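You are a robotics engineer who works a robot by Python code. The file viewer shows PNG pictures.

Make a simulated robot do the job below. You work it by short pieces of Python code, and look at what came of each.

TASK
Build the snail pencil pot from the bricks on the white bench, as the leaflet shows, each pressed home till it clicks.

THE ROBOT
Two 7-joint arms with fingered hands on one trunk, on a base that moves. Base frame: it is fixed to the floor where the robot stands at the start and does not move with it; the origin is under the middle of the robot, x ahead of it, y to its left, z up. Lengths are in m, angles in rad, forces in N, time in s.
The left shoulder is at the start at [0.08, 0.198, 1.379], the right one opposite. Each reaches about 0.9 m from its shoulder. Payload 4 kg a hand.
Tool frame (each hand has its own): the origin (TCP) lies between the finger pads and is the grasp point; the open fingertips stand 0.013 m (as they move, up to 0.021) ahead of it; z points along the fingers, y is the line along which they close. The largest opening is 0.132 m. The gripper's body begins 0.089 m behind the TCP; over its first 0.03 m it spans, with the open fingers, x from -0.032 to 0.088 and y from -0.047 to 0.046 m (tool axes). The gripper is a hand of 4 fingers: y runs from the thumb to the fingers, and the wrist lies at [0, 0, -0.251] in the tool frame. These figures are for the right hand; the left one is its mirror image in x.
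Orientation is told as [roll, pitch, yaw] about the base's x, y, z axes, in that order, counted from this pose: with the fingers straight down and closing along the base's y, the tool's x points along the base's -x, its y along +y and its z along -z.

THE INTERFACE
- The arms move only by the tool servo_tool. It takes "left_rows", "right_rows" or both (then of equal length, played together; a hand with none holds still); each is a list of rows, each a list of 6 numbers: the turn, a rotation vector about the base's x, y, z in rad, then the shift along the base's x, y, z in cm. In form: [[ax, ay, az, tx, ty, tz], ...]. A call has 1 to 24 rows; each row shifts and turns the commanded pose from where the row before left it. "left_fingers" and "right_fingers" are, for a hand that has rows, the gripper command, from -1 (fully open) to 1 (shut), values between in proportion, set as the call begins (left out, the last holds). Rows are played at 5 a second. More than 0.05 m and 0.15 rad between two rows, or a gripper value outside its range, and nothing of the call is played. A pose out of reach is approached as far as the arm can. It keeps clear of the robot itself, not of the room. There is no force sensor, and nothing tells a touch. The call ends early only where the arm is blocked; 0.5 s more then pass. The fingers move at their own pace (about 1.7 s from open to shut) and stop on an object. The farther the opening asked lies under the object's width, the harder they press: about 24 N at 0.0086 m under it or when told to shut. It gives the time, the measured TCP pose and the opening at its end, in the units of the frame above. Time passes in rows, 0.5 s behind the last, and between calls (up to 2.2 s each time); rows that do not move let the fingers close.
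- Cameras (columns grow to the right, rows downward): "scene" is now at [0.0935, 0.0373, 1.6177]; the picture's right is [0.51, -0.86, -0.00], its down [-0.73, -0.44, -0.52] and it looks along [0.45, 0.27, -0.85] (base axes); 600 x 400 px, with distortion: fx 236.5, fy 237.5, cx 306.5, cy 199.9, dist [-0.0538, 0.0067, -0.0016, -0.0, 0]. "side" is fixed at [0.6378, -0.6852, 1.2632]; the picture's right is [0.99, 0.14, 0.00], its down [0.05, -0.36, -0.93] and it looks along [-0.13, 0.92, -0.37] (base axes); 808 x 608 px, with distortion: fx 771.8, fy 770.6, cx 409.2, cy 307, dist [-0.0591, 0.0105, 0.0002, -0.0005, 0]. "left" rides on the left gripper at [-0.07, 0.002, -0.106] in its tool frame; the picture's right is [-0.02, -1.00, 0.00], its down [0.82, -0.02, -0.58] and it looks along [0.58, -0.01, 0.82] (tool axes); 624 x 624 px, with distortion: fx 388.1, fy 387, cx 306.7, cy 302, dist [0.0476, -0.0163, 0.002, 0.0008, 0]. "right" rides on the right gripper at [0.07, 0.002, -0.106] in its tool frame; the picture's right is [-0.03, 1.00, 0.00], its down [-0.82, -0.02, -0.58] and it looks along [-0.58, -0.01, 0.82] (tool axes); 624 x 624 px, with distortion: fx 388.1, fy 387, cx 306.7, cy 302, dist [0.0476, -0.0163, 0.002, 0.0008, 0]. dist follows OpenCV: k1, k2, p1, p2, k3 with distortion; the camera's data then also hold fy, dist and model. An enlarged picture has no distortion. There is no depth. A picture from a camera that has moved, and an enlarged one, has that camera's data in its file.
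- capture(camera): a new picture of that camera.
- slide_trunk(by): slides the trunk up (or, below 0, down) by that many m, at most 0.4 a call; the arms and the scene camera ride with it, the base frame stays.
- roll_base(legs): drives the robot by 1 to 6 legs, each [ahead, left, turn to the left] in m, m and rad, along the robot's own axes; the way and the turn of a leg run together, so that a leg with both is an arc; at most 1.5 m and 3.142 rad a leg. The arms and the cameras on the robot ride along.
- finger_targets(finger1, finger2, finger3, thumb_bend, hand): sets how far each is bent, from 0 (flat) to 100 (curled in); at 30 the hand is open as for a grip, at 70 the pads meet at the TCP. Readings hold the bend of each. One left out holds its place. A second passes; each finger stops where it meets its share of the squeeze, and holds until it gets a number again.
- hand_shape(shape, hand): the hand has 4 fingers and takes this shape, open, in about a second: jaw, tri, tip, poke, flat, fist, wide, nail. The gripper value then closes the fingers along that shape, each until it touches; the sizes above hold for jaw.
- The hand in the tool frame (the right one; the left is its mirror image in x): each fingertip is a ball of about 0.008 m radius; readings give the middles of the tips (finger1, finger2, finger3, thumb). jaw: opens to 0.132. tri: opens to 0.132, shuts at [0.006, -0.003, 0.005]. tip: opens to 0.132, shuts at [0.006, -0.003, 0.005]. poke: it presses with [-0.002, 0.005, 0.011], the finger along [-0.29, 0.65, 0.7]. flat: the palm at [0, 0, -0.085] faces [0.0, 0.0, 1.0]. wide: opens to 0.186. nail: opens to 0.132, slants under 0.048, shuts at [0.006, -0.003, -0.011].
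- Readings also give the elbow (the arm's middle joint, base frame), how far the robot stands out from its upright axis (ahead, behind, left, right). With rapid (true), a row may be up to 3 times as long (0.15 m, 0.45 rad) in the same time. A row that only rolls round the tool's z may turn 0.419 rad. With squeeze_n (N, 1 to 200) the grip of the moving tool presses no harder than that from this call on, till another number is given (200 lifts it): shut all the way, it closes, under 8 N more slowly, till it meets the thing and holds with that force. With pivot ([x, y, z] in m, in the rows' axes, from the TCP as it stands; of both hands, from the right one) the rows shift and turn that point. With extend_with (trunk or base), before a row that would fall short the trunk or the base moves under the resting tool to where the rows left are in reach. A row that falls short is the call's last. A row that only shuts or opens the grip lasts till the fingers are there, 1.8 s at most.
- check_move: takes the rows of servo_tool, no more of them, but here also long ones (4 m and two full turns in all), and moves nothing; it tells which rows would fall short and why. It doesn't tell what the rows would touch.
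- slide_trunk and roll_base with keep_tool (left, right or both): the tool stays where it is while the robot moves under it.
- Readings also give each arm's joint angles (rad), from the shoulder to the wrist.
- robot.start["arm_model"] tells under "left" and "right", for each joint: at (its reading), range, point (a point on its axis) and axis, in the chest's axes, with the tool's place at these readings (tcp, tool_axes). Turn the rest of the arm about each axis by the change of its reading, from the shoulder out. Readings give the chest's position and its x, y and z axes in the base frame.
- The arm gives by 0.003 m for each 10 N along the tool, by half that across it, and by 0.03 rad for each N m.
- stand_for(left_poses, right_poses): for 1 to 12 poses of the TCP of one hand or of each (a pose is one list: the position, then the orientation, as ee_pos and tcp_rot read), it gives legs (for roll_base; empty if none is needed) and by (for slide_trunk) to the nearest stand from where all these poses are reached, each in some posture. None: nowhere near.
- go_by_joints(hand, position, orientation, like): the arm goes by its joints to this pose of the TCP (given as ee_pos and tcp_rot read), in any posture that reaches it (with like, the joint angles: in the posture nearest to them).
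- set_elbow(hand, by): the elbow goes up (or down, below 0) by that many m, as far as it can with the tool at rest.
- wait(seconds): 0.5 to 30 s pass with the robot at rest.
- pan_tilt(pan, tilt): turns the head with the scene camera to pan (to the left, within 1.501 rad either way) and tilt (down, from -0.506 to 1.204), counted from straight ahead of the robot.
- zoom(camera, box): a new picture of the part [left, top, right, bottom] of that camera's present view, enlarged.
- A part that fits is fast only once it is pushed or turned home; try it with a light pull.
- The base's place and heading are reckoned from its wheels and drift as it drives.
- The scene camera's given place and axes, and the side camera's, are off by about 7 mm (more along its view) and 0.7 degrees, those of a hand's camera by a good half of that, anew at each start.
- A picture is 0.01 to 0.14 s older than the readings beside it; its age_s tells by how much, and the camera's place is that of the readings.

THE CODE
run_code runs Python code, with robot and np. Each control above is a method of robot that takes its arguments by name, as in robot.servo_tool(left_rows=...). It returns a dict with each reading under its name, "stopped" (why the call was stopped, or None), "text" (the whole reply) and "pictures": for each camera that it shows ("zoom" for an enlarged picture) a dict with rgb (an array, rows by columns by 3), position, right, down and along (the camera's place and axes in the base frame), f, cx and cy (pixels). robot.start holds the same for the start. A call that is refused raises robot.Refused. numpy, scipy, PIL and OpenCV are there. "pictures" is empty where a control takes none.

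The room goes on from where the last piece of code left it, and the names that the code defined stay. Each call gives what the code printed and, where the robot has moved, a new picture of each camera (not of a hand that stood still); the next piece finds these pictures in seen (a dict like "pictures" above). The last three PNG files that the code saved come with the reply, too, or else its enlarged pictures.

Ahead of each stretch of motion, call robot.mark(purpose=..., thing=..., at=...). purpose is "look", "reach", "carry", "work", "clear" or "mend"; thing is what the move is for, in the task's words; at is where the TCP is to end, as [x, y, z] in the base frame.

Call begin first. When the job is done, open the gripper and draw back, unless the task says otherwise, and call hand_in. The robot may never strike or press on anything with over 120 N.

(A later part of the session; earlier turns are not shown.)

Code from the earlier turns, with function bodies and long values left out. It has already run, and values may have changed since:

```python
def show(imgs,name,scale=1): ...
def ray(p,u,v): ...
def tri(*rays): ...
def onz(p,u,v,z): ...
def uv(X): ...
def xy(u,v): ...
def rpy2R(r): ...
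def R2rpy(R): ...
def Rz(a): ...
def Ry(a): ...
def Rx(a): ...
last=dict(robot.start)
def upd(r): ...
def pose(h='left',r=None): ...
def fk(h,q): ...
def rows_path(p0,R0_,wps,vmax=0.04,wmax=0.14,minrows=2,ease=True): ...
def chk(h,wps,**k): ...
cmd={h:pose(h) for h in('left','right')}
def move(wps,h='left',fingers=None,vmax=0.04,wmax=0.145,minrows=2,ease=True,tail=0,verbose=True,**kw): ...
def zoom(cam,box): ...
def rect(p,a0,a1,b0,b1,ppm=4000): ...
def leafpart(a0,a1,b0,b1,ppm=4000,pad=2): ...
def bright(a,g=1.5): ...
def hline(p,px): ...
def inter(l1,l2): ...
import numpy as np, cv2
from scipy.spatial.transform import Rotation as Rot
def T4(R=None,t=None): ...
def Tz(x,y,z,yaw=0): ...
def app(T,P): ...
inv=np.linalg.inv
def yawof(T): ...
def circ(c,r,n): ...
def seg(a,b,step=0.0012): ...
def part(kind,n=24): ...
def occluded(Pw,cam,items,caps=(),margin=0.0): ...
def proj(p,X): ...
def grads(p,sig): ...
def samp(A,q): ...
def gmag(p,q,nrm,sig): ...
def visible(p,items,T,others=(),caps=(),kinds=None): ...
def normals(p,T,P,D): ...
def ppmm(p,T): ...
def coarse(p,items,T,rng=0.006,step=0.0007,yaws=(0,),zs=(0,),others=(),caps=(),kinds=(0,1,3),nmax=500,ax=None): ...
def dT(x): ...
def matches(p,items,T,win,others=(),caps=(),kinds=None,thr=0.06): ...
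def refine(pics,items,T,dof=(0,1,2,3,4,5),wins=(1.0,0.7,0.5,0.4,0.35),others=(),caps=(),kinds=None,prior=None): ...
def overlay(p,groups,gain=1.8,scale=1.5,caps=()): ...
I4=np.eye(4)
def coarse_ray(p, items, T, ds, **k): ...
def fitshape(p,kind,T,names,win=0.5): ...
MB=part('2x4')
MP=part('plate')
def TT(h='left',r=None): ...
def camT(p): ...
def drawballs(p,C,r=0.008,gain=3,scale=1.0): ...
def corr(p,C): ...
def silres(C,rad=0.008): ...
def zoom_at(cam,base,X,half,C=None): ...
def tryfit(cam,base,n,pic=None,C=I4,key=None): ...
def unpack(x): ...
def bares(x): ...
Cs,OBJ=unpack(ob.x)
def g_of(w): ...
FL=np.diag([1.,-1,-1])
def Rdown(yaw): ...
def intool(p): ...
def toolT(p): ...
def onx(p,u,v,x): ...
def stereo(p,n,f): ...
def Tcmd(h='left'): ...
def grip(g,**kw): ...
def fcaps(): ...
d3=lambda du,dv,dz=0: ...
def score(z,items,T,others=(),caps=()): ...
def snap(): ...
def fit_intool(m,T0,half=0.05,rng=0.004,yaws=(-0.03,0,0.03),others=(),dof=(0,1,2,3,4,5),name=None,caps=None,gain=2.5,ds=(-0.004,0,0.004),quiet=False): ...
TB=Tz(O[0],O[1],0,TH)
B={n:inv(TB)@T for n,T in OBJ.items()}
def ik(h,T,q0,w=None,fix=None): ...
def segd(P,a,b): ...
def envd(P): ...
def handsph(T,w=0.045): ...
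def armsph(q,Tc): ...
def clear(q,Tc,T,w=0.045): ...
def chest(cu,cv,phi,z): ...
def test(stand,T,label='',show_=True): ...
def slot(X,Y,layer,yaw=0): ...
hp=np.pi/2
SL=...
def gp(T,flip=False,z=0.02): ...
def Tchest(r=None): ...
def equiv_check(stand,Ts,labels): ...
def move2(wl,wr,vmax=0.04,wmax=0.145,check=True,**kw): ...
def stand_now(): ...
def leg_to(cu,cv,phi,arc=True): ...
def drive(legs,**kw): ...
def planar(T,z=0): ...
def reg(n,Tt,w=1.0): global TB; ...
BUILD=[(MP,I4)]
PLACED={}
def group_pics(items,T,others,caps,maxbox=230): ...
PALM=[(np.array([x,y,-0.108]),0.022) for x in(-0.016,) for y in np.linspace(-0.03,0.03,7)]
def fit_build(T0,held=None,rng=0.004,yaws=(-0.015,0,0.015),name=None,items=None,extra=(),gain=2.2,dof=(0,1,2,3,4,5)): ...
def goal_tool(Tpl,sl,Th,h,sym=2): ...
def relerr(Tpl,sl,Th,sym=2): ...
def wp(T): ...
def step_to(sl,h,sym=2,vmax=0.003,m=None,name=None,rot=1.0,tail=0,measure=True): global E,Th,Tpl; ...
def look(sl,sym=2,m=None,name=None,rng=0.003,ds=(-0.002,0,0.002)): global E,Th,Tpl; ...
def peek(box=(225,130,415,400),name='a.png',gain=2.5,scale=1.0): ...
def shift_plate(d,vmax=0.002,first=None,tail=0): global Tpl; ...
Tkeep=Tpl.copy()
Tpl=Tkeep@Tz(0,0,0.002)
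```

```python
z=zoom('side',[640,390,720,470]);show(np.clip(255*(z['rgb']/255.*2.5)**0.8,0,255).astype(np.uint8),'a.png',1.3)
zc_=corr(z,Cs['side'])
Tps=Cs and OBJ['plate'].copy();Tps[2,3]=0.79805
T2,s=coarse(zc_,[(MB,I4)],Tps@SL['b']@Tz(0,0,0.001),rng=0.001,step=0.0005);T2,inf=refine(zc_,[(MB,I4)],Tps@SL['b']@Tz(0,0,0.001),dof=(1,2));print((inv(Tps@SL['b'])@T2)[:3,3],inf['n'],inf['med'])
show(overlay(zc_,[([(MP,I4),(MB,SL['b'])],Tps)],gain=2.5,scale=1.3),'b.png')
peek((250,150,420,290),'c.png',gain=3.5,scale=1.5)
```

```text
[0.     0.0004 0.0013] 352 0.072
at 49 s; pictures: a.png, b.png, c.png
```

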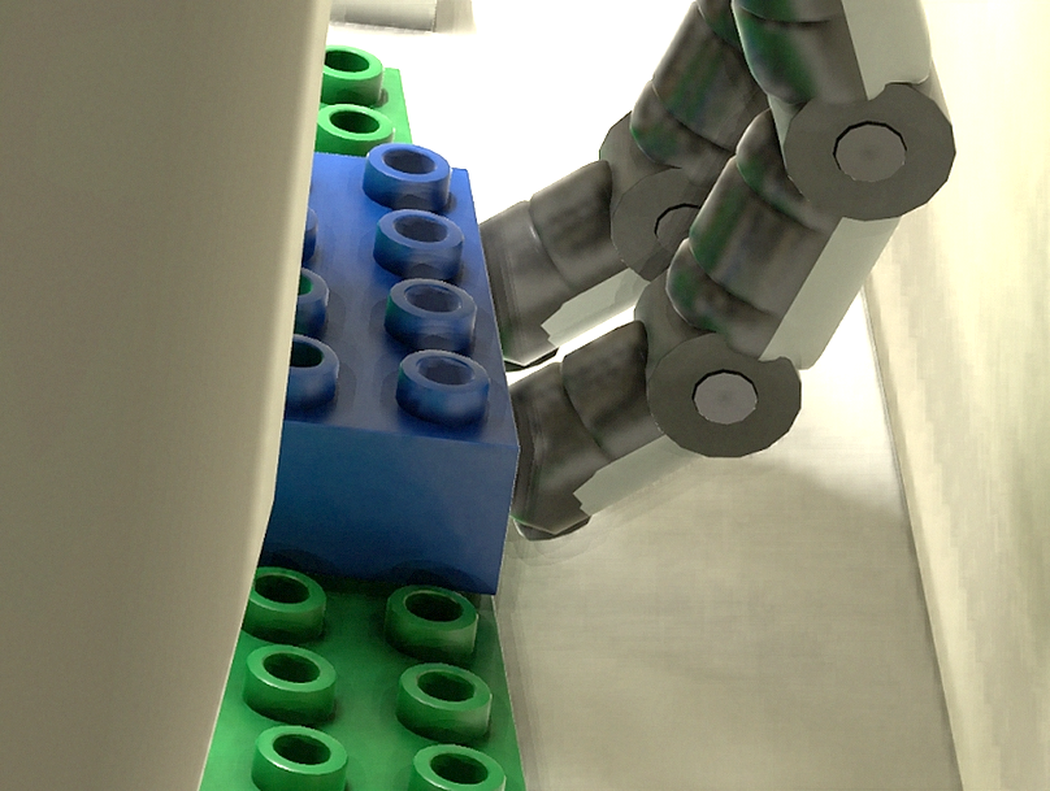

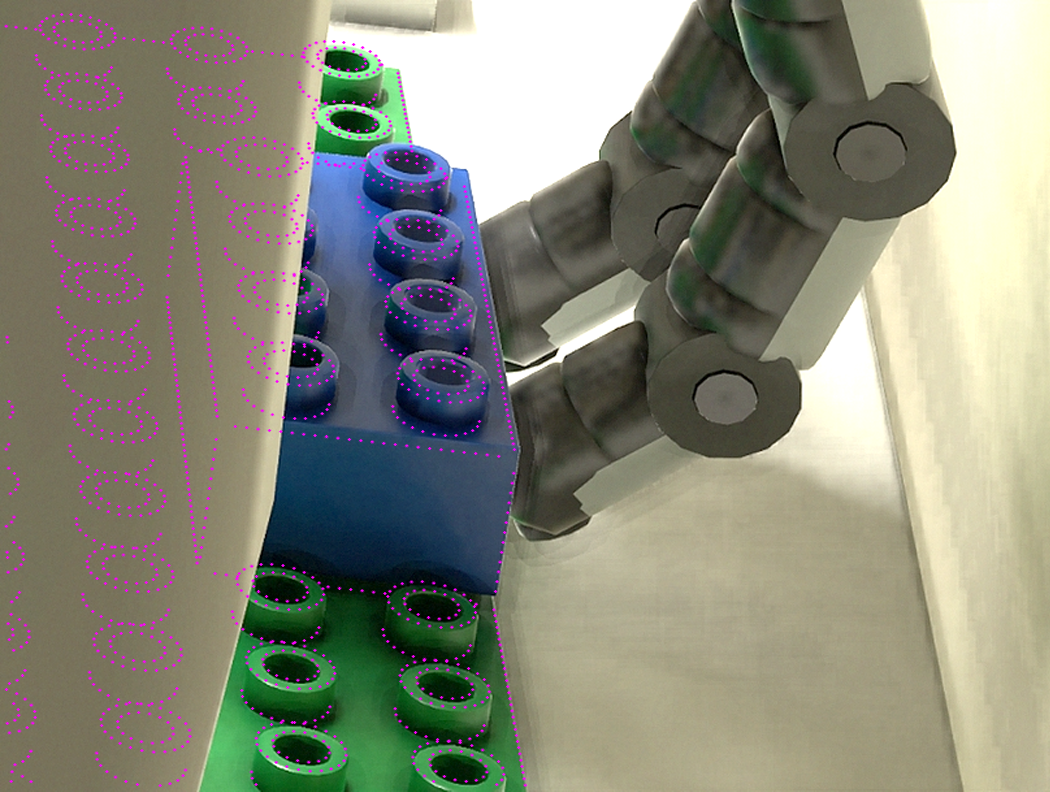

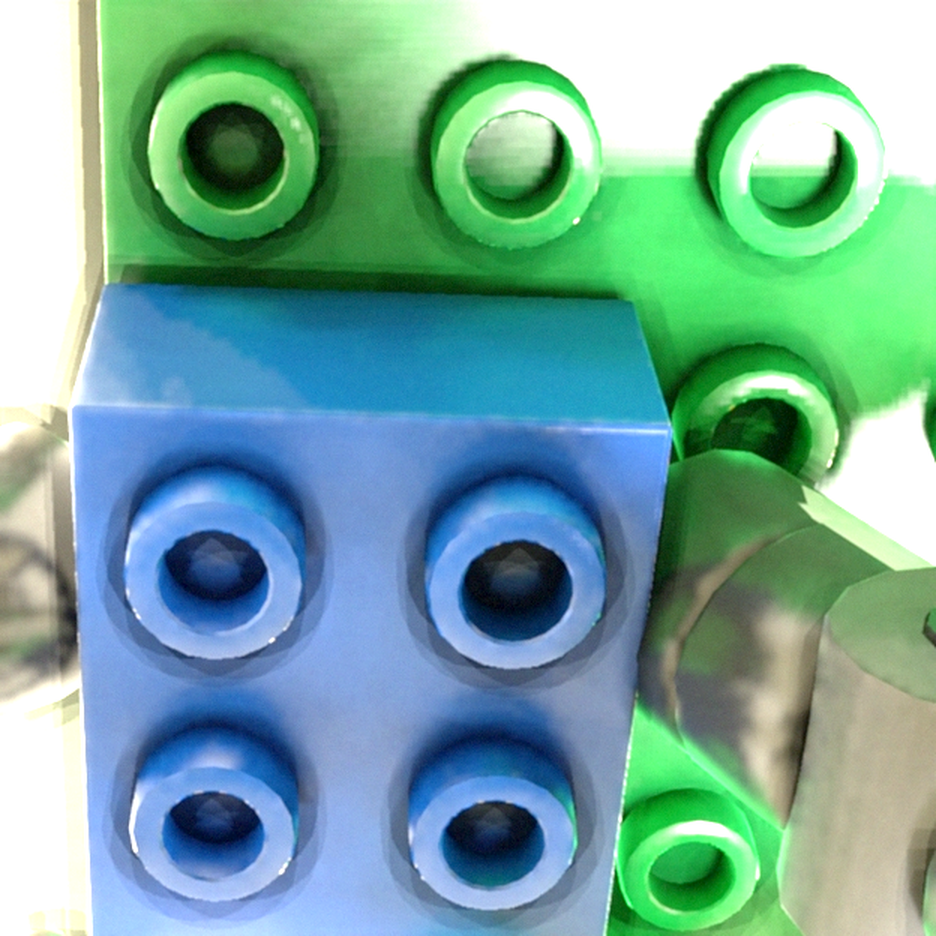

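```python
p,R=cmd['left']
robot.mark(purpose="work",thing="blue brick",at=[float(x) for x in TT()[:3,3]+[0,0,0.019]])
r=move([(p+[0,0,0.015],None)],vmax=0.005,ease=False)
grip(g_of(0.042))
p,R=cmd['left']
r=move([(p+[0,0,0.027],None)],vmax=0.007)
grip(g_of(0.006))
snap()
Tpl0=inv(TT())@TB@B['plate']
Th=fit_intool(MB,Tpl0@SL['b']@Tz(0,0,0.001,np.pi),rng=0.003,name='b.png')
Tpl=fit_build(Tpl0,held=(MB,Th),name='a.png');E=relerr(Tpl,SL['b'],Th)
print('tips in brick',app(inv(Th),np.array(last['left_fingertips'])))
```

```text
t 49.7 rows 4 pos [0.816  0.0931 0.8234] err mm [1.  1.  1.7] rot err [0.0048 0.001  0.0017] open 0.0293 q [0.48, -0.08, 0.539, 1.229, 0.705, -2.075, -0.164]
grip 51.2 0.042 [[-0.0181, 0.0284, 0.0061], [0.0178, 0.0292, 0.0046], [0.0184, -0.0279, 0.0047], [-0.0182, -0.0283, 0.0048]] [57.0, 57.0, 58.0, 58.0] None
t 52.5 rows 5 pos [0.8133 0.094  0.849 ] err mm [-1.7  1.9  0.3] rot err [ 0.0026 -0.0008  0.0007] open 0.042 q [0.482, -0.117, 0.611, 1.258, 0.764, -2.176, -0.106]
grip 53.9 0.0057 [[-0.0181, 0.0102, 0.0052], [0.0182, 0.0113, 0.0054], [0.0178, -0.01, 0.004], [-0.0186, -0.0099, 0.0047]] [69.0, 69.0, 69.0, 68.0] None
fit mm [ 0.55  0.61 41.44] rot [ 0.002   0.0005 -0.0033] 0.772 1.89 290 314 0.07
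build fit: moved mm [-1.94 -0.93 -0.02] rot [ 0.0057 -0.0086  0.0014] 2.31 4 2189 2330 0.069
held vs slot: mm [-0.36  0.06  1.11] rot [-0.0027  0.0081 -0.001 ]
tips in brick [[-0.0187 -0.0095  0.0363]
 [ 0.0176 -0.0107  0.0361]
 [ 0.0173  0.0106  0.0374]
 [-0.0191  0.0107  0.0367]]
at 54 s; pictures: scene, left, side, b.png, a.png
```

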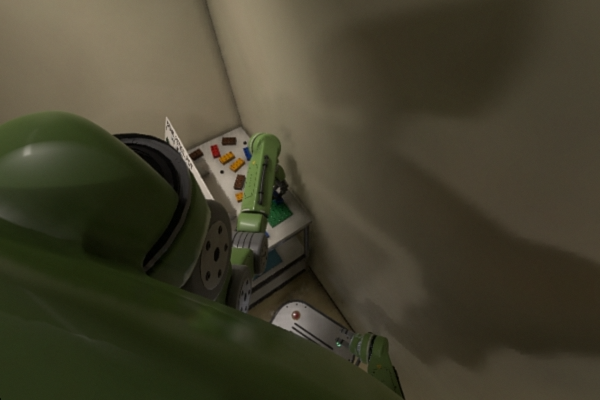

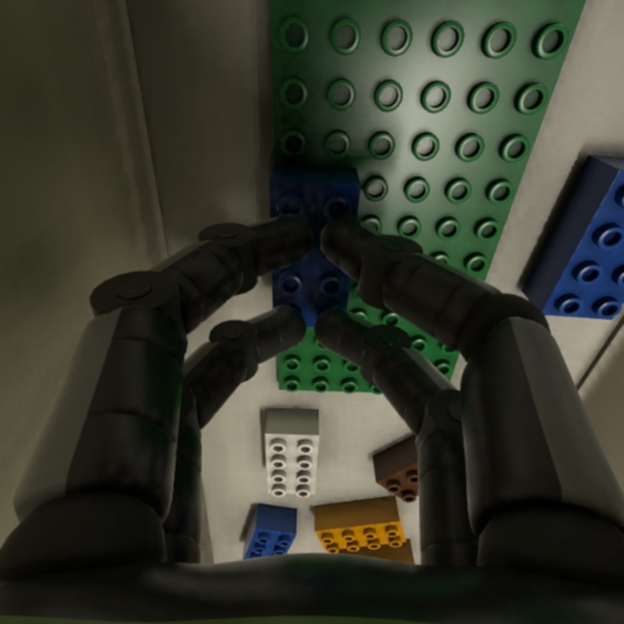

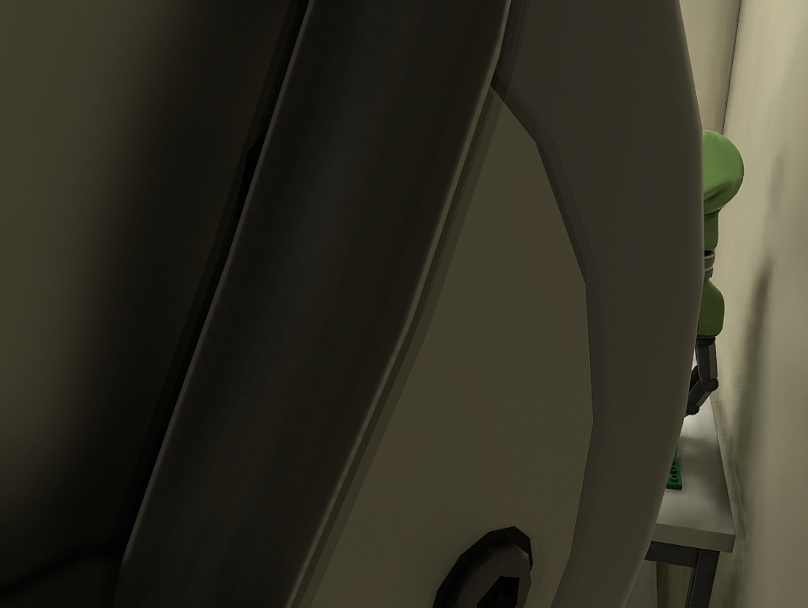

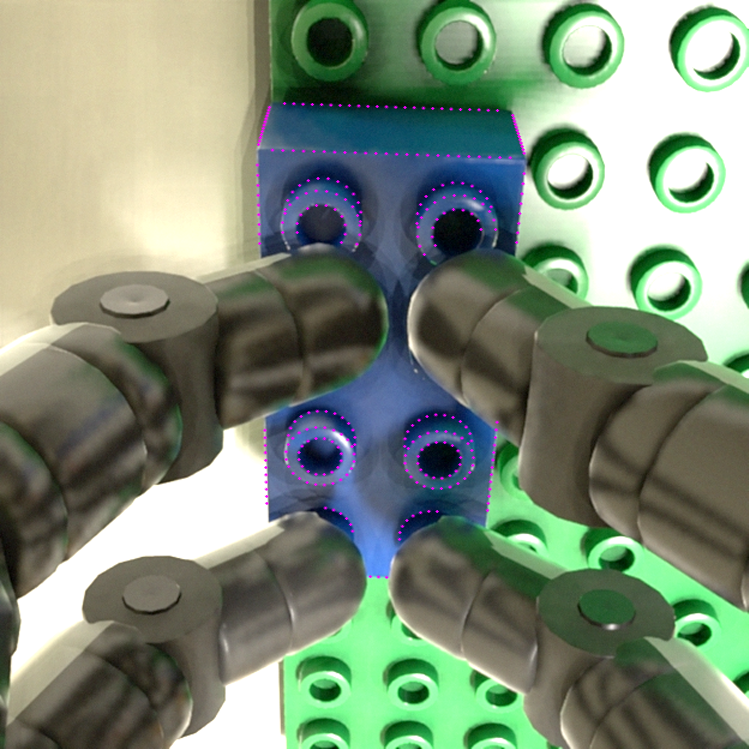

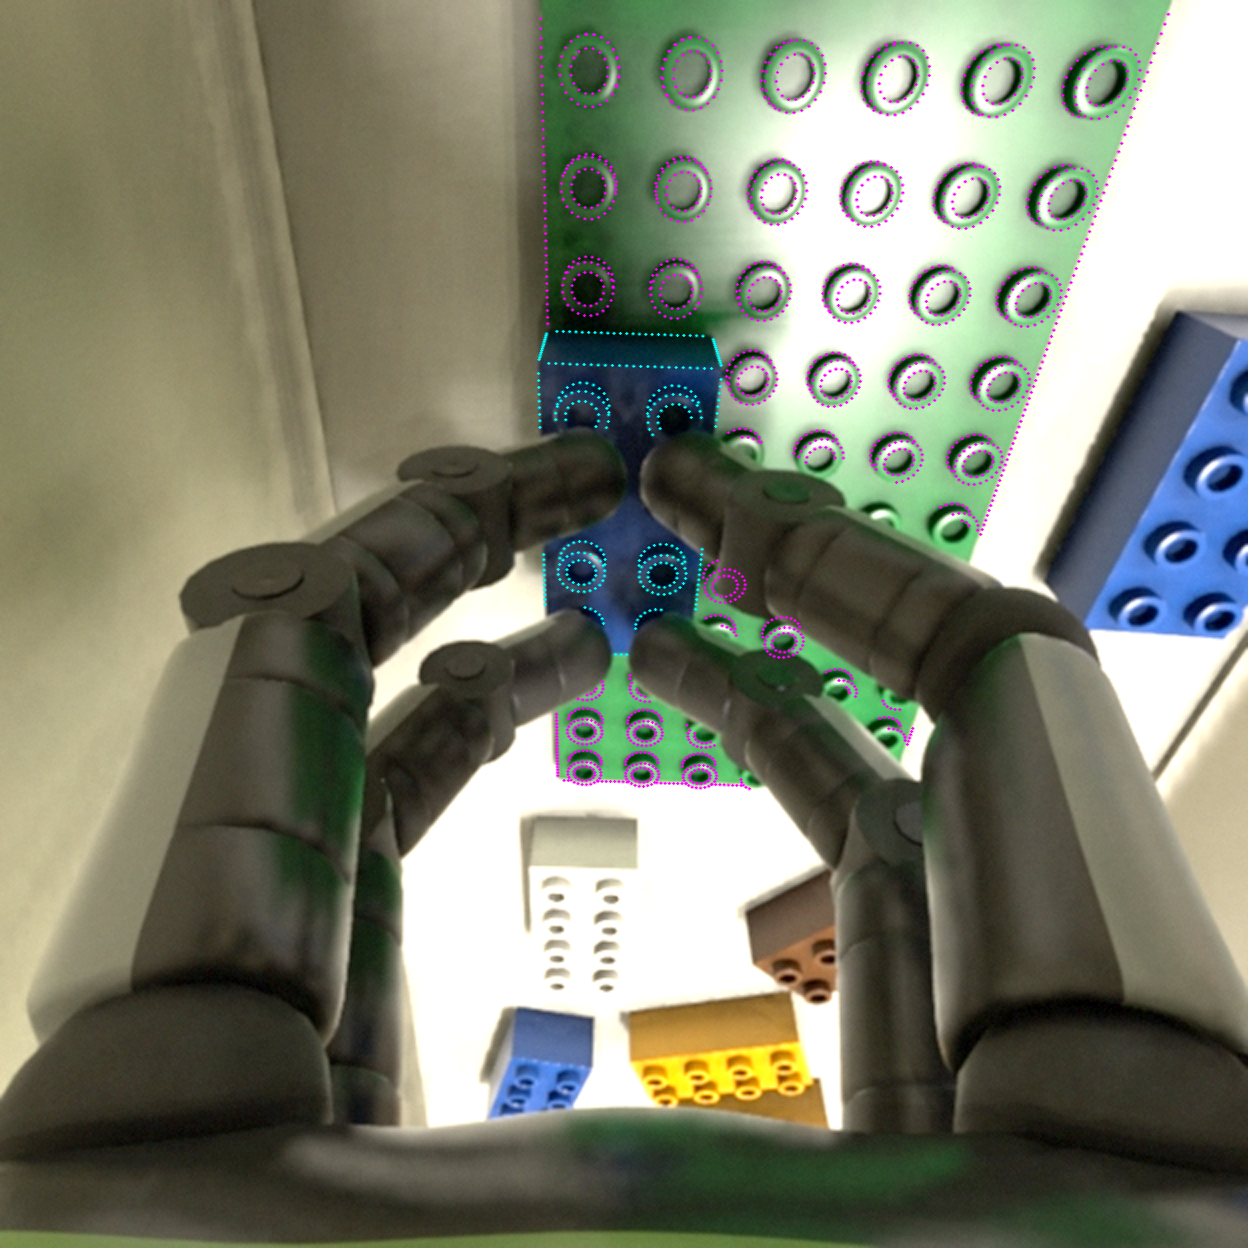

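```python
def seat(key,m,Tpl0,name=None,z0=0.0005,rng=0.003,yaws=(-0.01,0,0.01),extra=()):
    """plate fit, then the part's height, tilt and offset against its slot"""
    global Tpl
    snap();sl=SL[key];its=[it for it in BUILD if it[1] is not sl]
    Tpl=fit_build(Tpl0,held=(m,Tpl0@sl),rng=rng,yaws=yaws,items=its,extra=extra)
    oth=[(mm,Tpl@L) for mm,L in its]+list(extra);caps=fcaps()+PALM
    z=intool(zoom_at('left',intool(seen['left']),app(Tpl@sl,[0,0,m['H']]),0.045))
    zs=np.arange(-0.001,0.0061,0.00025);sc=[score(z,[(m,I4)],Tpl@sl@Tz(0,0,h),oth,caps) for h in zs];h=zs[int(np.argmax(sc))]
    T1,inf=refine(z,[(m,I4)],Tpl@sl@Tz(0,0,h),dof=(2,),others=oth,caps=caps,wins=(0.5,0.4,0.35))
    T2,inf2=refine(z,[(m,I4)],T1,others=oth,caps=caps,wins=(0.6,0.45,0.35),dof=(0,1,2,3,4,5) if len(m['studs'])>1 else (0,1,2))
    E1=inv(Tpl@sl)@T1;E2=inv(Tpl@sl)@T2
    print(key,'height mm %.2f'%(E1[2,3]*1000),'(res',inf['med'],') free fit',np.round(E2[:3,3]*1000,2),np.round(Rot.from_matrix(E2[:3,:3]).as_rotvec(),4),inf2['n'],inf2['tot'],inf2['med'])
    if name:show(overlay(z,[(its,Tpl),([(m,I4)],Tpl@sl)],gain=2.5,scale=1.3,caps=caps),name)
    return E1[2,3]
Tk=Tpl.copy()
seat('b',MB,Tk)
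shift_plate([0,0,-0.021],vmax=0.003)
seat('b',MB,Tk@Tz(0,0,0.006),name='a.png');print(last['left_fingertips'])
```

```text
build fit: moved mm [-0.01 -0.01 -0.02] rot [ 0.0004  0.0001 -0.    ] 1.64 4 2187 2324 0.066
b height mm 1.48 (res 0.099 ) free fit [-0.33  0.03  1.13] [-0.0039  0.0078 -0.    ] 285 314 0.061
t 56.0 rows 8 pos [0.816  0.0943 0.8434] err mm [ 1.   2.2 15.7] rot err [ 0.0148 -0.009   0.0037] open 0.0071 q [0.478, -0.098, 0.585, 1.244, 0.731, -2.124, -0.133]
build fit: moved mm [ 1.12 -1.91 -2.4 ] rot [-0.0176  0.0162  0.0005] 2.15 4 1550 2314 0.138
b height mm 3.79 (res 0.12 ) free fit [-0.37 -0.43  2.58] [-0.0013 -0.0119  0.0022] 256 301 0.08
[[-0.0174, 0.0099, 0.0046], [0.0177, 0.01, 0.0059], [0.0182, -0.0119, 0.0049], [-0.0175, -0.0114, 0.0056]]
at 56 s; pictures: scene, left, side, a.png
```

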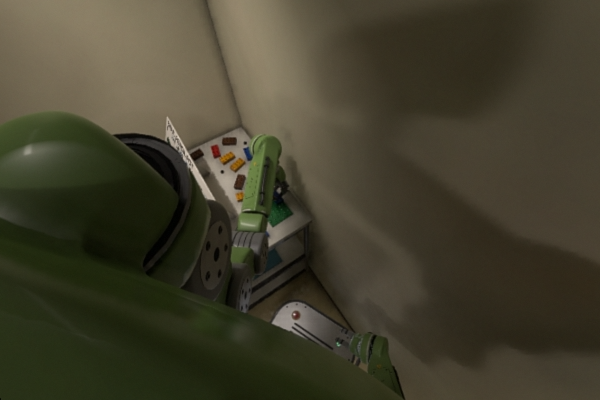

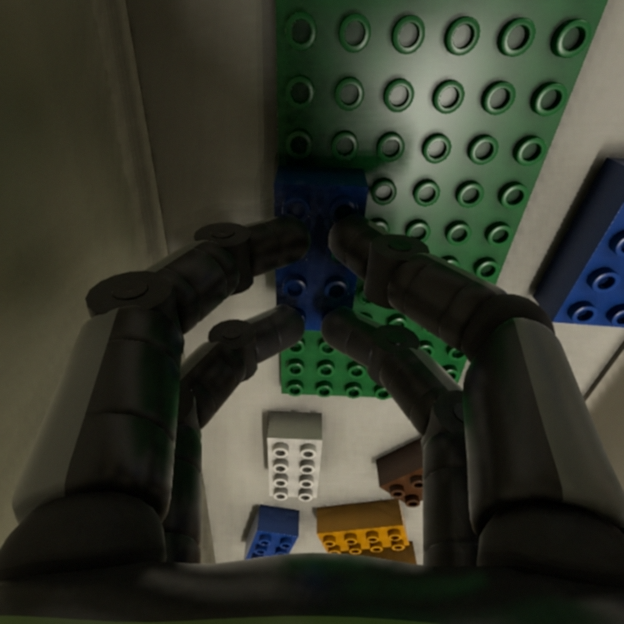

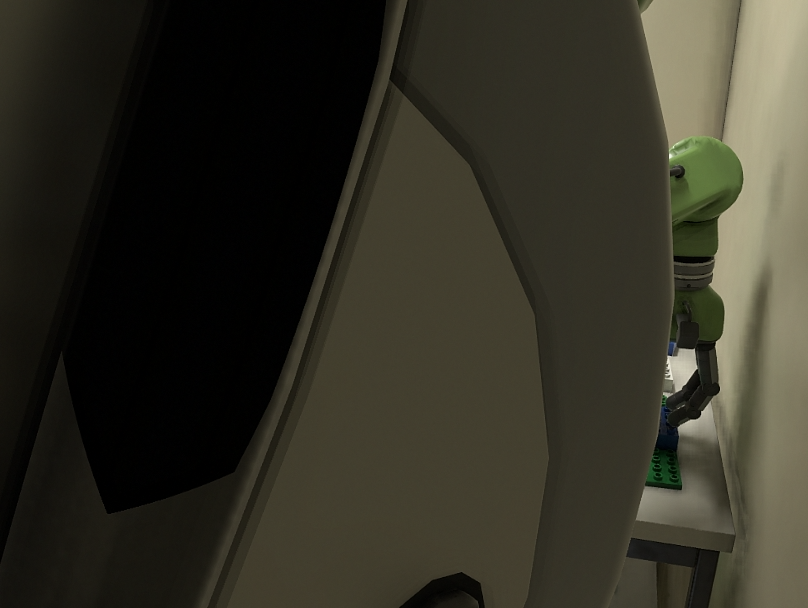

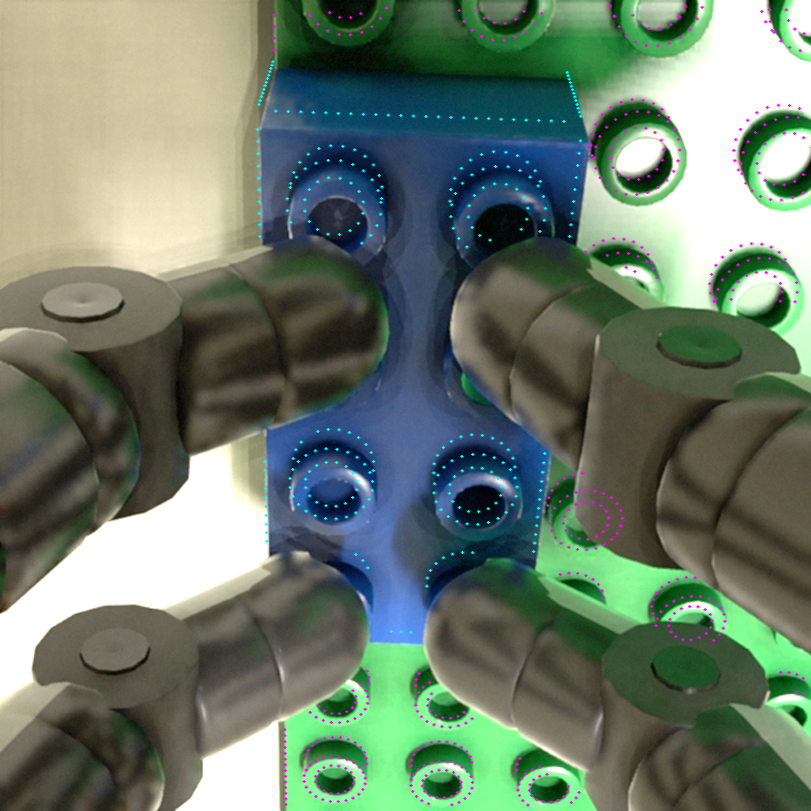

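```python
def fit_build(T0,held=None,rng=0.004,yaws=(-0.015,0,0.015),name=None,items=None,extra=(),gain=2.2,dof=(0,1,2,3,4,5),dzs=(-0.003,-0.0015,0,0.0015,0.003),quiet=False):
    items=items or BUILD
    others=([held] if held else [])+list(extra);caps=fcaps()+PALM
    base=intool(seen['left'])
    best=None
    for dz in dzs:
        T1,sc=coarse(base,items,T0@Tz(0,0,dz),rng=rng,step=0.0006,yaws=yaws,others=others,caps=caps,nmax=400)
        T1,inf=refine(base,items,T1,others=others,caps=caps,dof=(0,1,2,5),wins=(1.0,),kinds=(0,1,3,4))
        T1,inf=refine(base,items,T1,others=others,caps=caps,dof=dof,wins=(1.0,0.8,0.6),kinds=(0,1,3,4))
        v=score(base,items,T1,others,caps)
        if best is None or v>best[0]:best=(v,T1,sc)
    v,T1,sc=best
    pics=group_pics(items,T1,others,caps)
    T1,inf=refine(pics,items,T1,others=others,caps=caps,wins=(0.8,0.6,0.5,0.4),dof=dof)
    if not quiet:print('build fit: moved mm',np.round((inv(T0)@T1)[:3,3]*1000,2),'rot',np.round(Rot.from_matrix((inv(T0)@T1)[:3,:3]).as_rotvec(),4),sc,len(pics),inf['n'],inf['tot'],inf['med'],'' if inf['med']<0.09 and inf['n']>0.8*inf['tot'] else '  <<< POOR')
    if name:show(overlay(base,[(items,T1)]+([([(held[0],I4)],held[1])] if held else []),gain=gain,scale=1.6,caps=caps),name)
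    return T1
def plate_guess(): return inv(TT())@TB@B['plate']
ZT=0.7983
for n in B:B[n][2,3]=ZT
import time;t0=time.time()
seat('b',MB,plate_guess(),name='a.png',rng=0.004);print(time.time()-t0)
def side_height():
    z=corr(zoom('side',[640,390,720,470]),Cs['side'])
    T2,inf=refine(z,[(MB,I4)],Tps@SL['b']@Tz(0,0,0.0006),dof=(1,2));print('side',(inv(Tps@SL['b'])@T2)[:3,3],inf['n'],inf['med'])
    show(np.clip(255*(z['rgb']/255.*2.5)**0.8,0,255).astype(np.uint8),'b.png',1.3)
side_height()
```

```text
build fit: moved mm [-1.75 -0.46  0.75] rot [ 0.0034 -0.0095  0.0019] 2.08 4 2206 2338 0.063 
b height mm 0.07 (res 0.071 ) free fit [-0.45 -0.04 -0.4 ] [-0.003   0.0074 -0.0007] 237 277 0.069
11.190725803375244
side [-0.     -0.0002 -0.0001] 215 0.069
at 56 s; pictures: a.png, b.png
```

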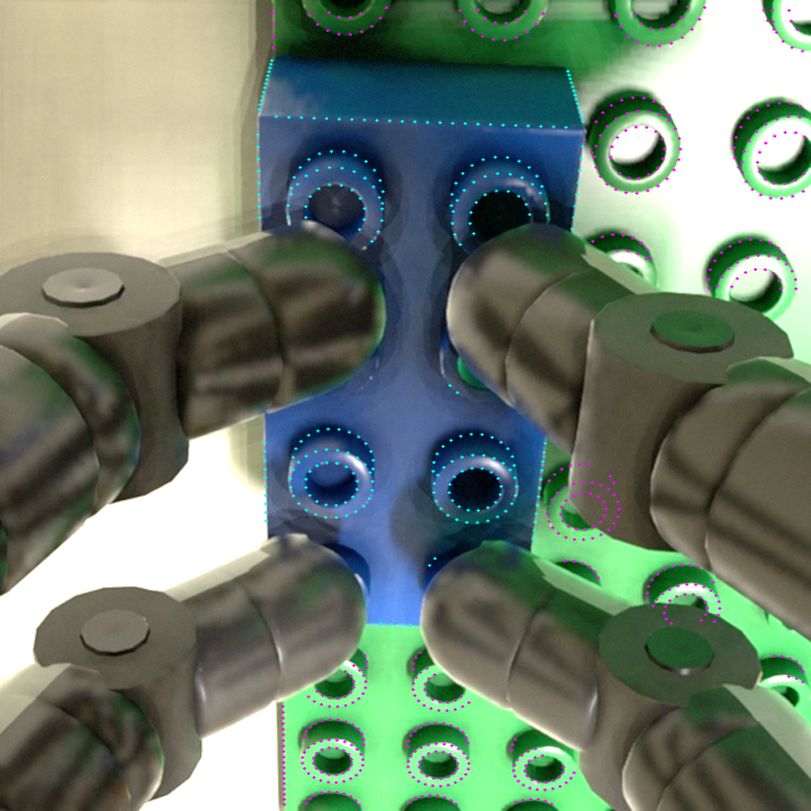

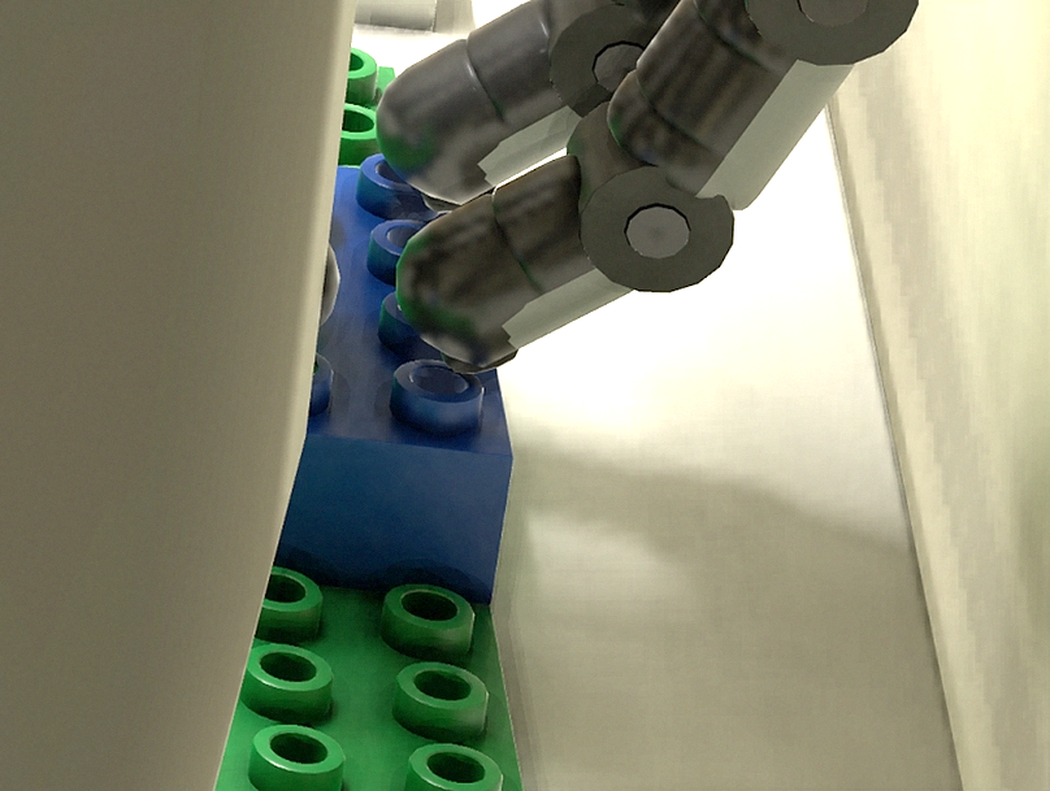

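```python
BUILD.append((MB,SL['b']));PLACED['b']='blueLeft';del B['blueLeft']
def bw(u,v,z,yaw=None,pitch=0,roll=0):
    """way point in bench coordinates"""
    p=app(TB,[u,v,z])
    return (p,None if yaw is None else Rz(yawof(TB)+yaw)@Rx(roll)@Ry(-pitch)@FL)
def sim(wps,w=0.045,vmax=0.04,wmax=0.145,check=True,ease=True):
    p,R=cmd['left'];rows,_,_=rows_path(p,R,wps,vmax,wmax,ease=ease);Tc=inv(TB)@Tchest();q=np.array(last['left_joint angles']);out=[]
    for r in rows:
        R=Rot.from_rotvec(r[:3]).as_matrix()@R;p=p+np.array(r[3:])/100;T=inv(TB)@T4(R,p)
        q,e=ik('left',inv(Tc)@T,q);ca,ch=clear(q,Tc,T,w);out.append(np.r_[ca,ch,e])
    out=np.array(out)*1000
    print('rows',len(rows),'min clearance mm [wall,left wall,leaflet] arm',np.round(out[:,:3].min(0)),'@',out[:,:3].argmin(0),'hand',np.round(out[:,3:6].min(0)),'@',out[:,3:6].argmin(0),'ik',round(out[:,6].max(),1),'q end',np.round(q,2))
    if check:
        if len(rows)>24:
            rows,_,_=rows_path(*cmd['left'],wps,vmax*len(rows)/22,wmax*len(rows)/22,ease=False)
        c=robot.check_move(left_rows=rows);ok='every row is in reach' in c
        if not ok:print(c['text'].split('\n')[0][:420])
        return ok
def pinch_pose(Tb,along=0.0,across=0.0,yaw=0.0,pitch=0.0,hc=0.0165,pair=-1,roll=0):
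    """tool pose with the middle of one finger pair (pair=-1: camera side; 0: both) at (along,across,hc) of the part"""
    R=Tb[:3,:3]@Rz(yaw)@Rx(roll)@Ry(-pitch)@FL
    return T4(R,app(Tb,[along,across,hc])-R@np.array([0.018*pair,0,0.005]))
Tg=TB@pinch_pose(B['brownFront'],yaw=hp)
print(inv(TB)@Tg)
p,R=cmd['left']
wps=[(p+[0,0,0.03],None),bw(0.40,0.12,0.875,1.7),bw(0.30,0.02,0.875,2.1),bw(0.17,0.0,0.875,2.6),bw(0.04,0.04,0.875,3.1),(Tg[:3,3]+[0,0,0.04],Tg[:3,:3])]
print(sim(wps,w=0.085,vmax=0.035))
```

```text
[[-0.9967 -0.0807  0.      0.0177]
 [-0.0807  0.9967  0.      0.1306]
 [ 0.      0.     -1.      0.8198]
 [ 0.      0.      0.      1.    ]]
rows 18 min clearance mm [wall,left wall,leaflet] arm [ 23. 413.  49.] @ [0 0 8] hand [  3. 419.   9.] @ [ 0 17 11] ik 0.0 q end [ 1.66 -0.39  0.76  1.41  0.8  -2.24  0.37]
left hand would fall short: row 9, 10, 11 (row 9: the arm would meet the robot's body; short by 0.035 m and 0.122 rad; another posture of the arm reaches the last pose; with extend_with the robot looks for a place from which the rows are in reach)
False
at 56 s; pictures: scene, side
```

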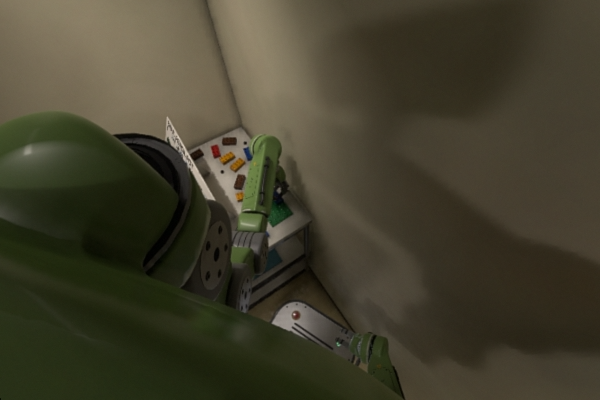

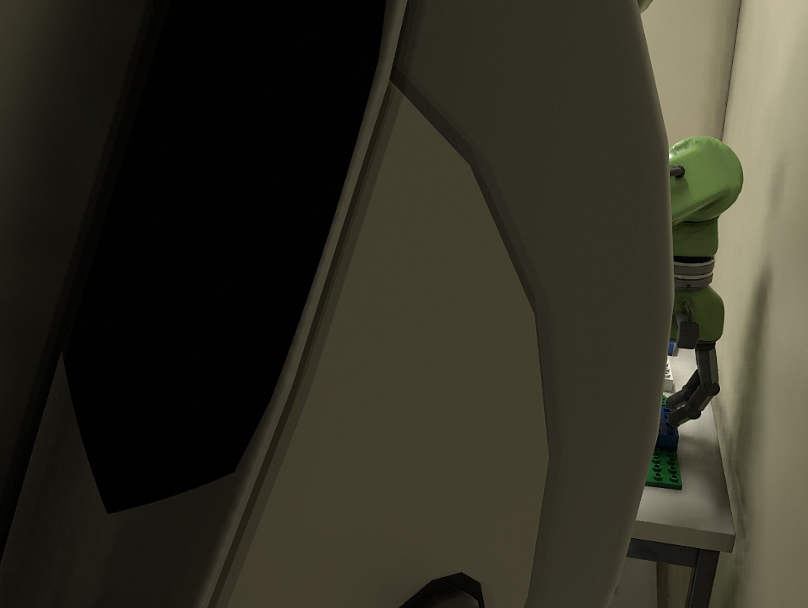

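```python
for dz,vv in((0.045,0.0),(0.045,-0.015),(0.0,0.0)):
  for zz in(0.865,):
    wps=[bw(0.40,0.12,zz-dz,1.7),bw(0.30,0.02+vv,zz-dz,2.1),bw(0.17,vv,zz-dz,2.6),bw(0.04,0.04+vv,zz-dz,3.1),(Tg[:3,3]+[0,0,0.04-dz],Tg[:3,:3])]
    print(dz,vv,zz,sim(wps,w=0.085,vmax=0.035))
```

```text
rows 17 min clearance mm [wall,left wall,leaflet] arm [ 34. 426.  30.] @ [0 0 7] hand [ 15. 419.  -0.] @ [ 0 16 12] ik 0.0 q end [ 1.66 -0.32  0.62  1.38  0.69 -2.06  0.27]
left hand would fall short: row 7, 8, 9, 10, 11 (row 7: the arm would meet the robot's body; short by 0.022 m and 0.087 rad; another posture of the arm reaches the last pose; with extend_with the robot looks for a place from which the rows are in reach)
0.045 0.0 0.865 False
rows 18 min clearance mm [wall,left wall,leaflet] arm [ 34. 426.  44.] @ [0 0 7] hand [ 14. 419.  15.] @ [ 0 17 12] ik 0.0 q end [ 1.66 -0.32  0.62  1.38  0.69 -2.06  0.27]
left hand would fall short: row 7, 8, 9, 10, 11, 12, 13, 14 (row 7: the arm would meet the robot's body; short by 0.011 m and 0.035 rad; another posture of the arm reaches the last pose; with extend_with the robot looks for a place from which the rows are in reach)
0.045 -0.015 0.865 False
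rows 18 min clearance mm [wall,left wall,leaflet] arm [ 32. 423.  44.] @ [0 0 7] hand [ 12. 419.   8.] @ [ 0 17 12] ik 0.0 q end [ 1.66 -0.39  0.76  1.42  0.8  -2.24  0.37]
left hand would fall short: row 8, 9, 10, 11, 12, 13, 14 (row 8: the arm would meet the robot's body; short by 0.019 m and 0.07 rad; another posture of the arm reaches the last pose; with extend_with the robot looks for a place from which the rows are in reach)
0.0 0.0 0.865 False
at 56 s; pictures: scene, side
```

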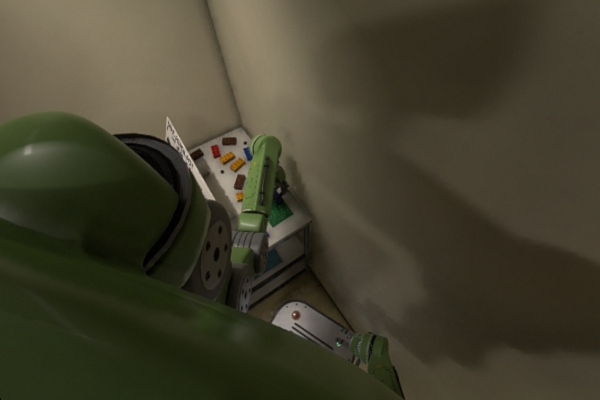

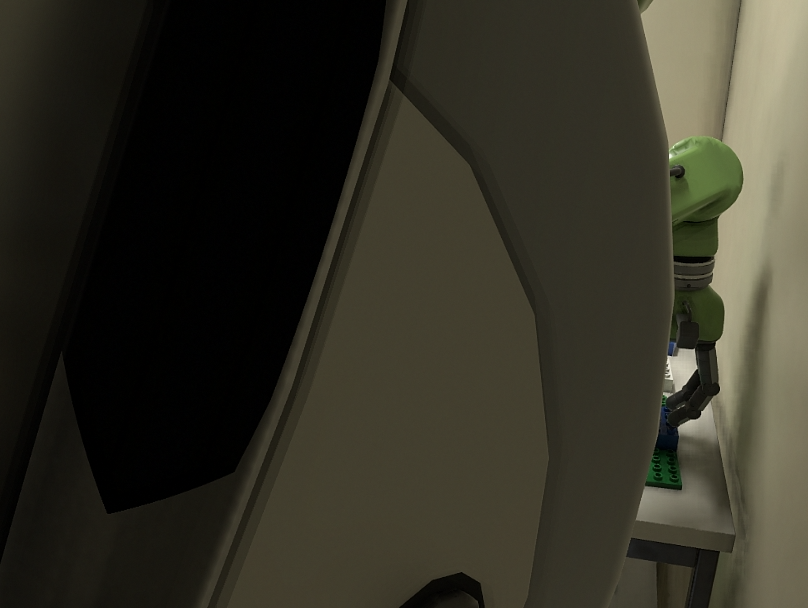

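```python
for dv in(0.04,0.06,0.08):
    zz=0.865
    wps=[bw(0.40,0.12+dv,zz,1.7),bw(0.30,0.01+dv,zz,2.1),bw(0.17,-0.01+dv,zz,2.6),bw(0.04,0.03+dv,zz,3.1),(Tg[:3,3]+d3(0,dv,0.04),Tg[:3,:3])]
    rows,_,_=rows_path(*cmd['left'],wps,0.035,0.145);print(dv,robot.check_move(left_rows=rows)['text'].split('\n')[0][:200])
```

```text
0.04 every row is in reach
0.06 every row is in reach
0.08 every row is in reach
at 56 s; pictures: scene, side
```

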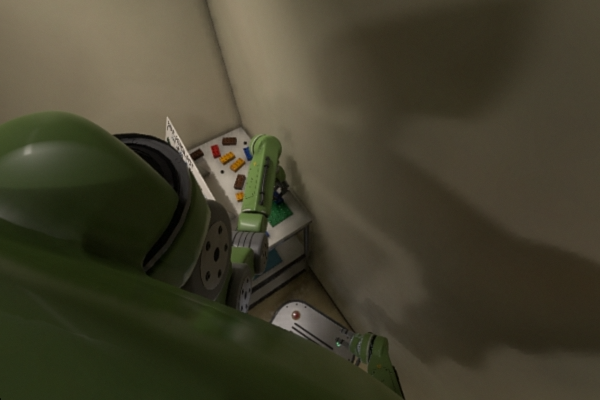

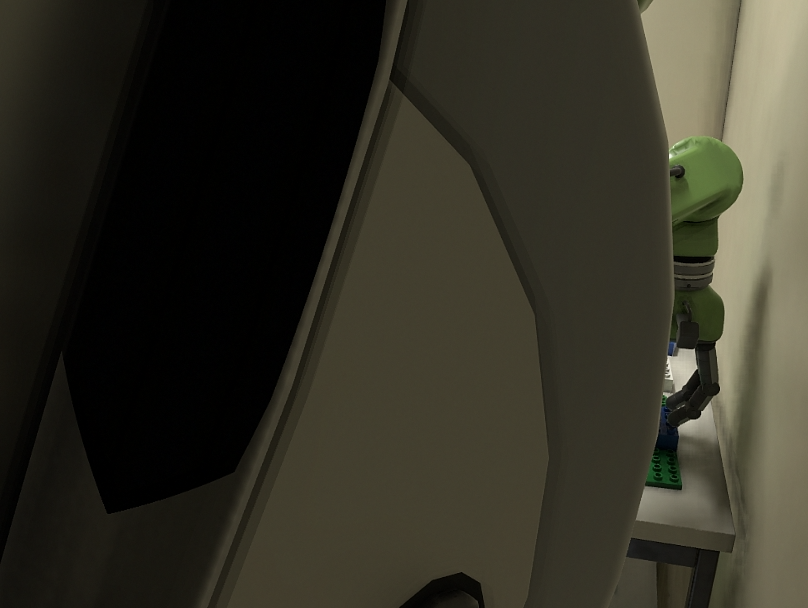

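```python
p,R=cmd['left']
robot.mark(purpose="clear",thing="blue brick",at=[float(x) for x in bw(0.41,0.13,0.868)[0]])
r=move([(p+[0,0,0.026],None),bw(0.41,0.13,0.868)],vmax=0.012)
s=stand_now()
robot.mark(purpose="reach",thing="brown brick",at=[float(x) for x in Tg[:3,3]])
r=drive([leg_to(s[0],s[1]-0.06,s[2])])
seat('b',MB,plate_guess(),name='a.png',rng=0.006,yaws=(-0.02,-0.01,0,0.01,0.02));reg('plate',Tpl)
```

```text
t 57.9 rows 7 pos [0.7888 0.0711 0.8688] err mm [0.  0.5 0.8] rot err [ 0.0036 -0.0009  0.0007] open 0.0057 q [0.485, -0.271, 0.723, 1.365, 0.833, -2.283, -0.044]
t 59.5 None stand [ 0.1935 -0.4306  0.4165] hand [0.4112 0.0682 0.8711]
build fit: moved mm [-1.56  0.49  0.56] rot [ 0.0028 -0.0063  0.0034] 2.12 2 2511 2743 0.062 
b height mm 0.27 (res 0.047 ) free fit [-0.55 -0.03 -0.17] [-0.0019  0.0045 -0.0014] 332 341 0.043
re-register by plate [-1.6  0.5] 0.0034
at 59 s; pictures: scene, right, left, side, a.png
```

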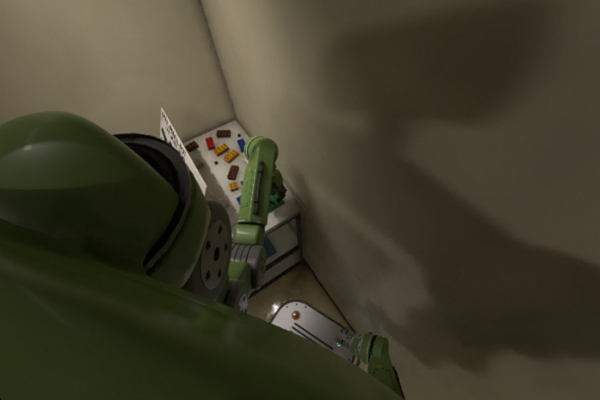

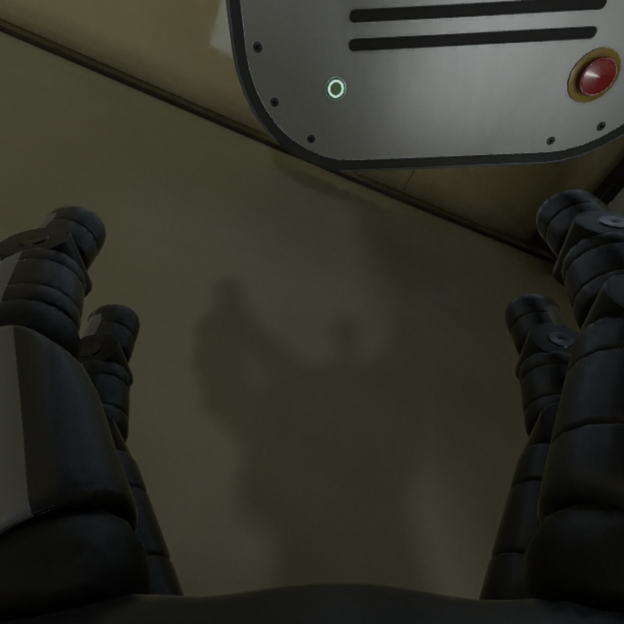

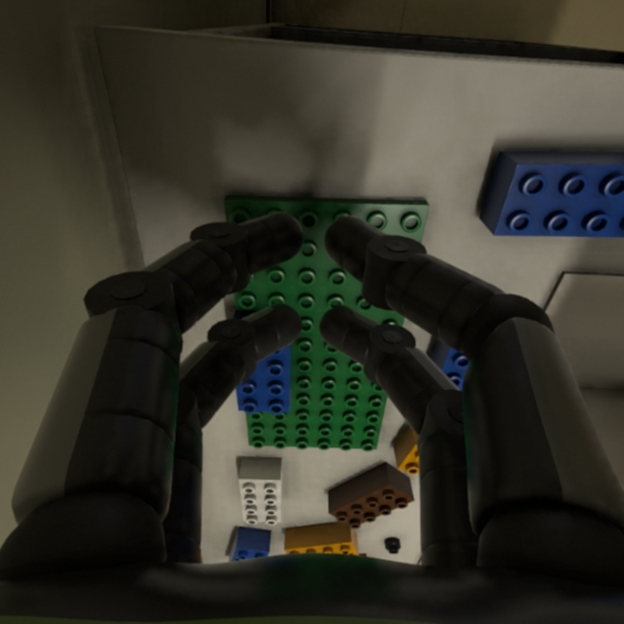

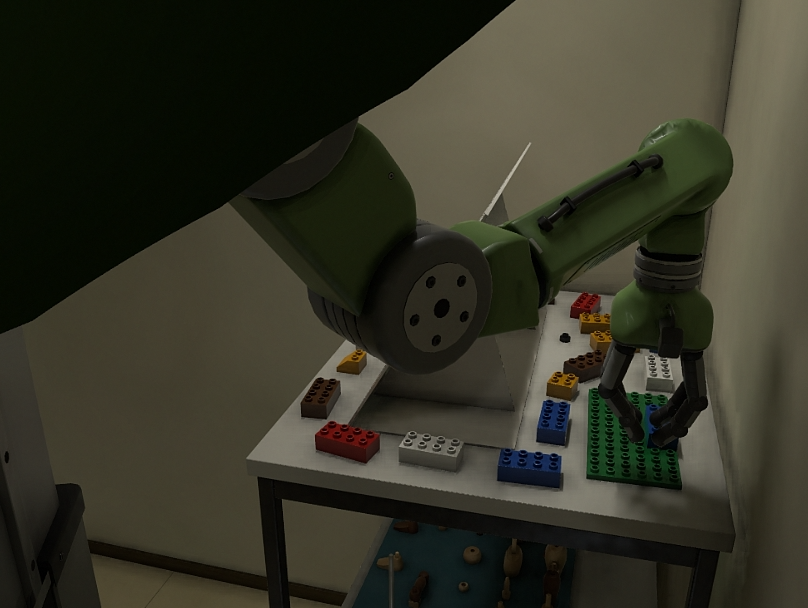

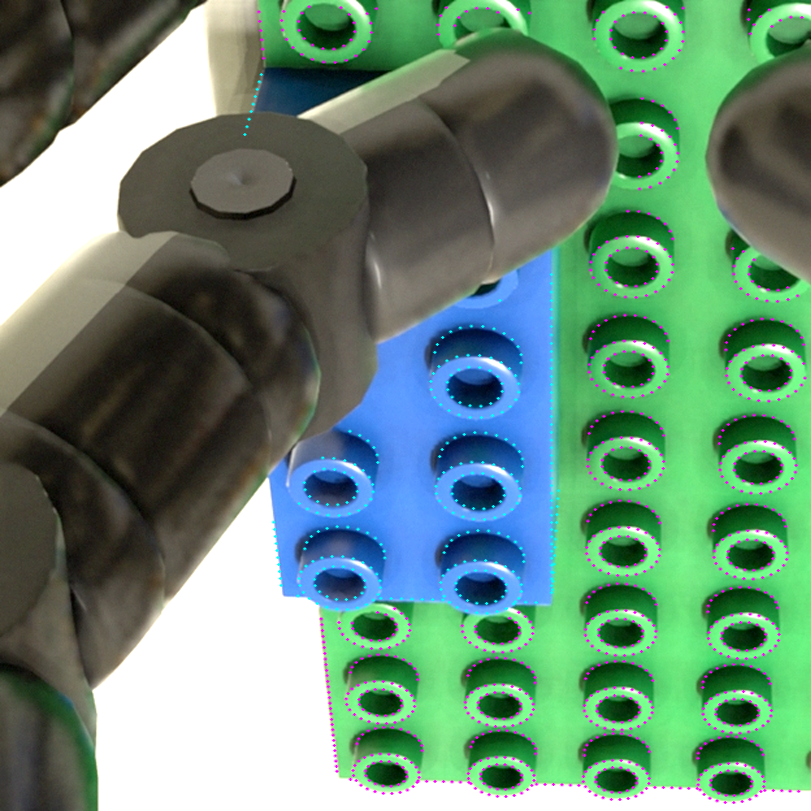

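```python
Tg=TB@pinch_pose(B['brownFront'],yaw=hp)
zz=0.868
wps=[bw(0.31,0.005,zz,2.05),bw(0.17,-0.012,zz,2.6),bw(0.04,0.03,zz,3.1),(Tg[:3,3]+[0,0,0.038],Tg[:3,:3])]
if sim(wps,w=0.082,vmax=0.03):
    r=move(wps,fingers=g_of(0.082),vmax=0.03)
    snap();Th=fit_intool(MB,inv(TT())@TB@B['brownFront'],name='a.png',rng=0.006)
    print(inv(TB)@TT()@Th,last['left_fingertips'])
```

```text
rows 18 min clearance mm [wall,left wall,leaflet] arm [ 58. 438.  57.] @ [ 0 17  6] hand [ 38. 420.  20.] @ [ 0 17 11] ik 0.0 q end [ 1.59 -0.19  0.71  1.23  0.77 -2.19  0.42]
t 64.5 rows 18 pos [0.4015 0.1301 0.855 ] err mm [ 0.7  4.6 -2.8] rot err [ 0.002  -0.0001 -0.0056] open 0.0816 q [1.588, -0.183, 0.693, 1.262, 0.784, -2.211, 0.421]
fit mm [-18.65  -4.85  55.52] rot [-0.005  -0.0033  1.5662] 0.813 3.26 600 641 0.058
[[-0.0797 -0.9968 -0.0051  0.0367]
 [ 0.9968 -0.0796 -0.0035  0.1319]
 [ 0.0031 -0.0053  1.      0.7995]
 [ 0.      0.      0.      1.    ]] [[-0.0179, 0.0494, 0.0054], [0.0181, 0.049, 0.0058], [0.0187, -0.0488, 0.0049], [-0.0183, -0.0487, 0.0059]]
at 64 s; pictures: scene, left, side, a.png
```

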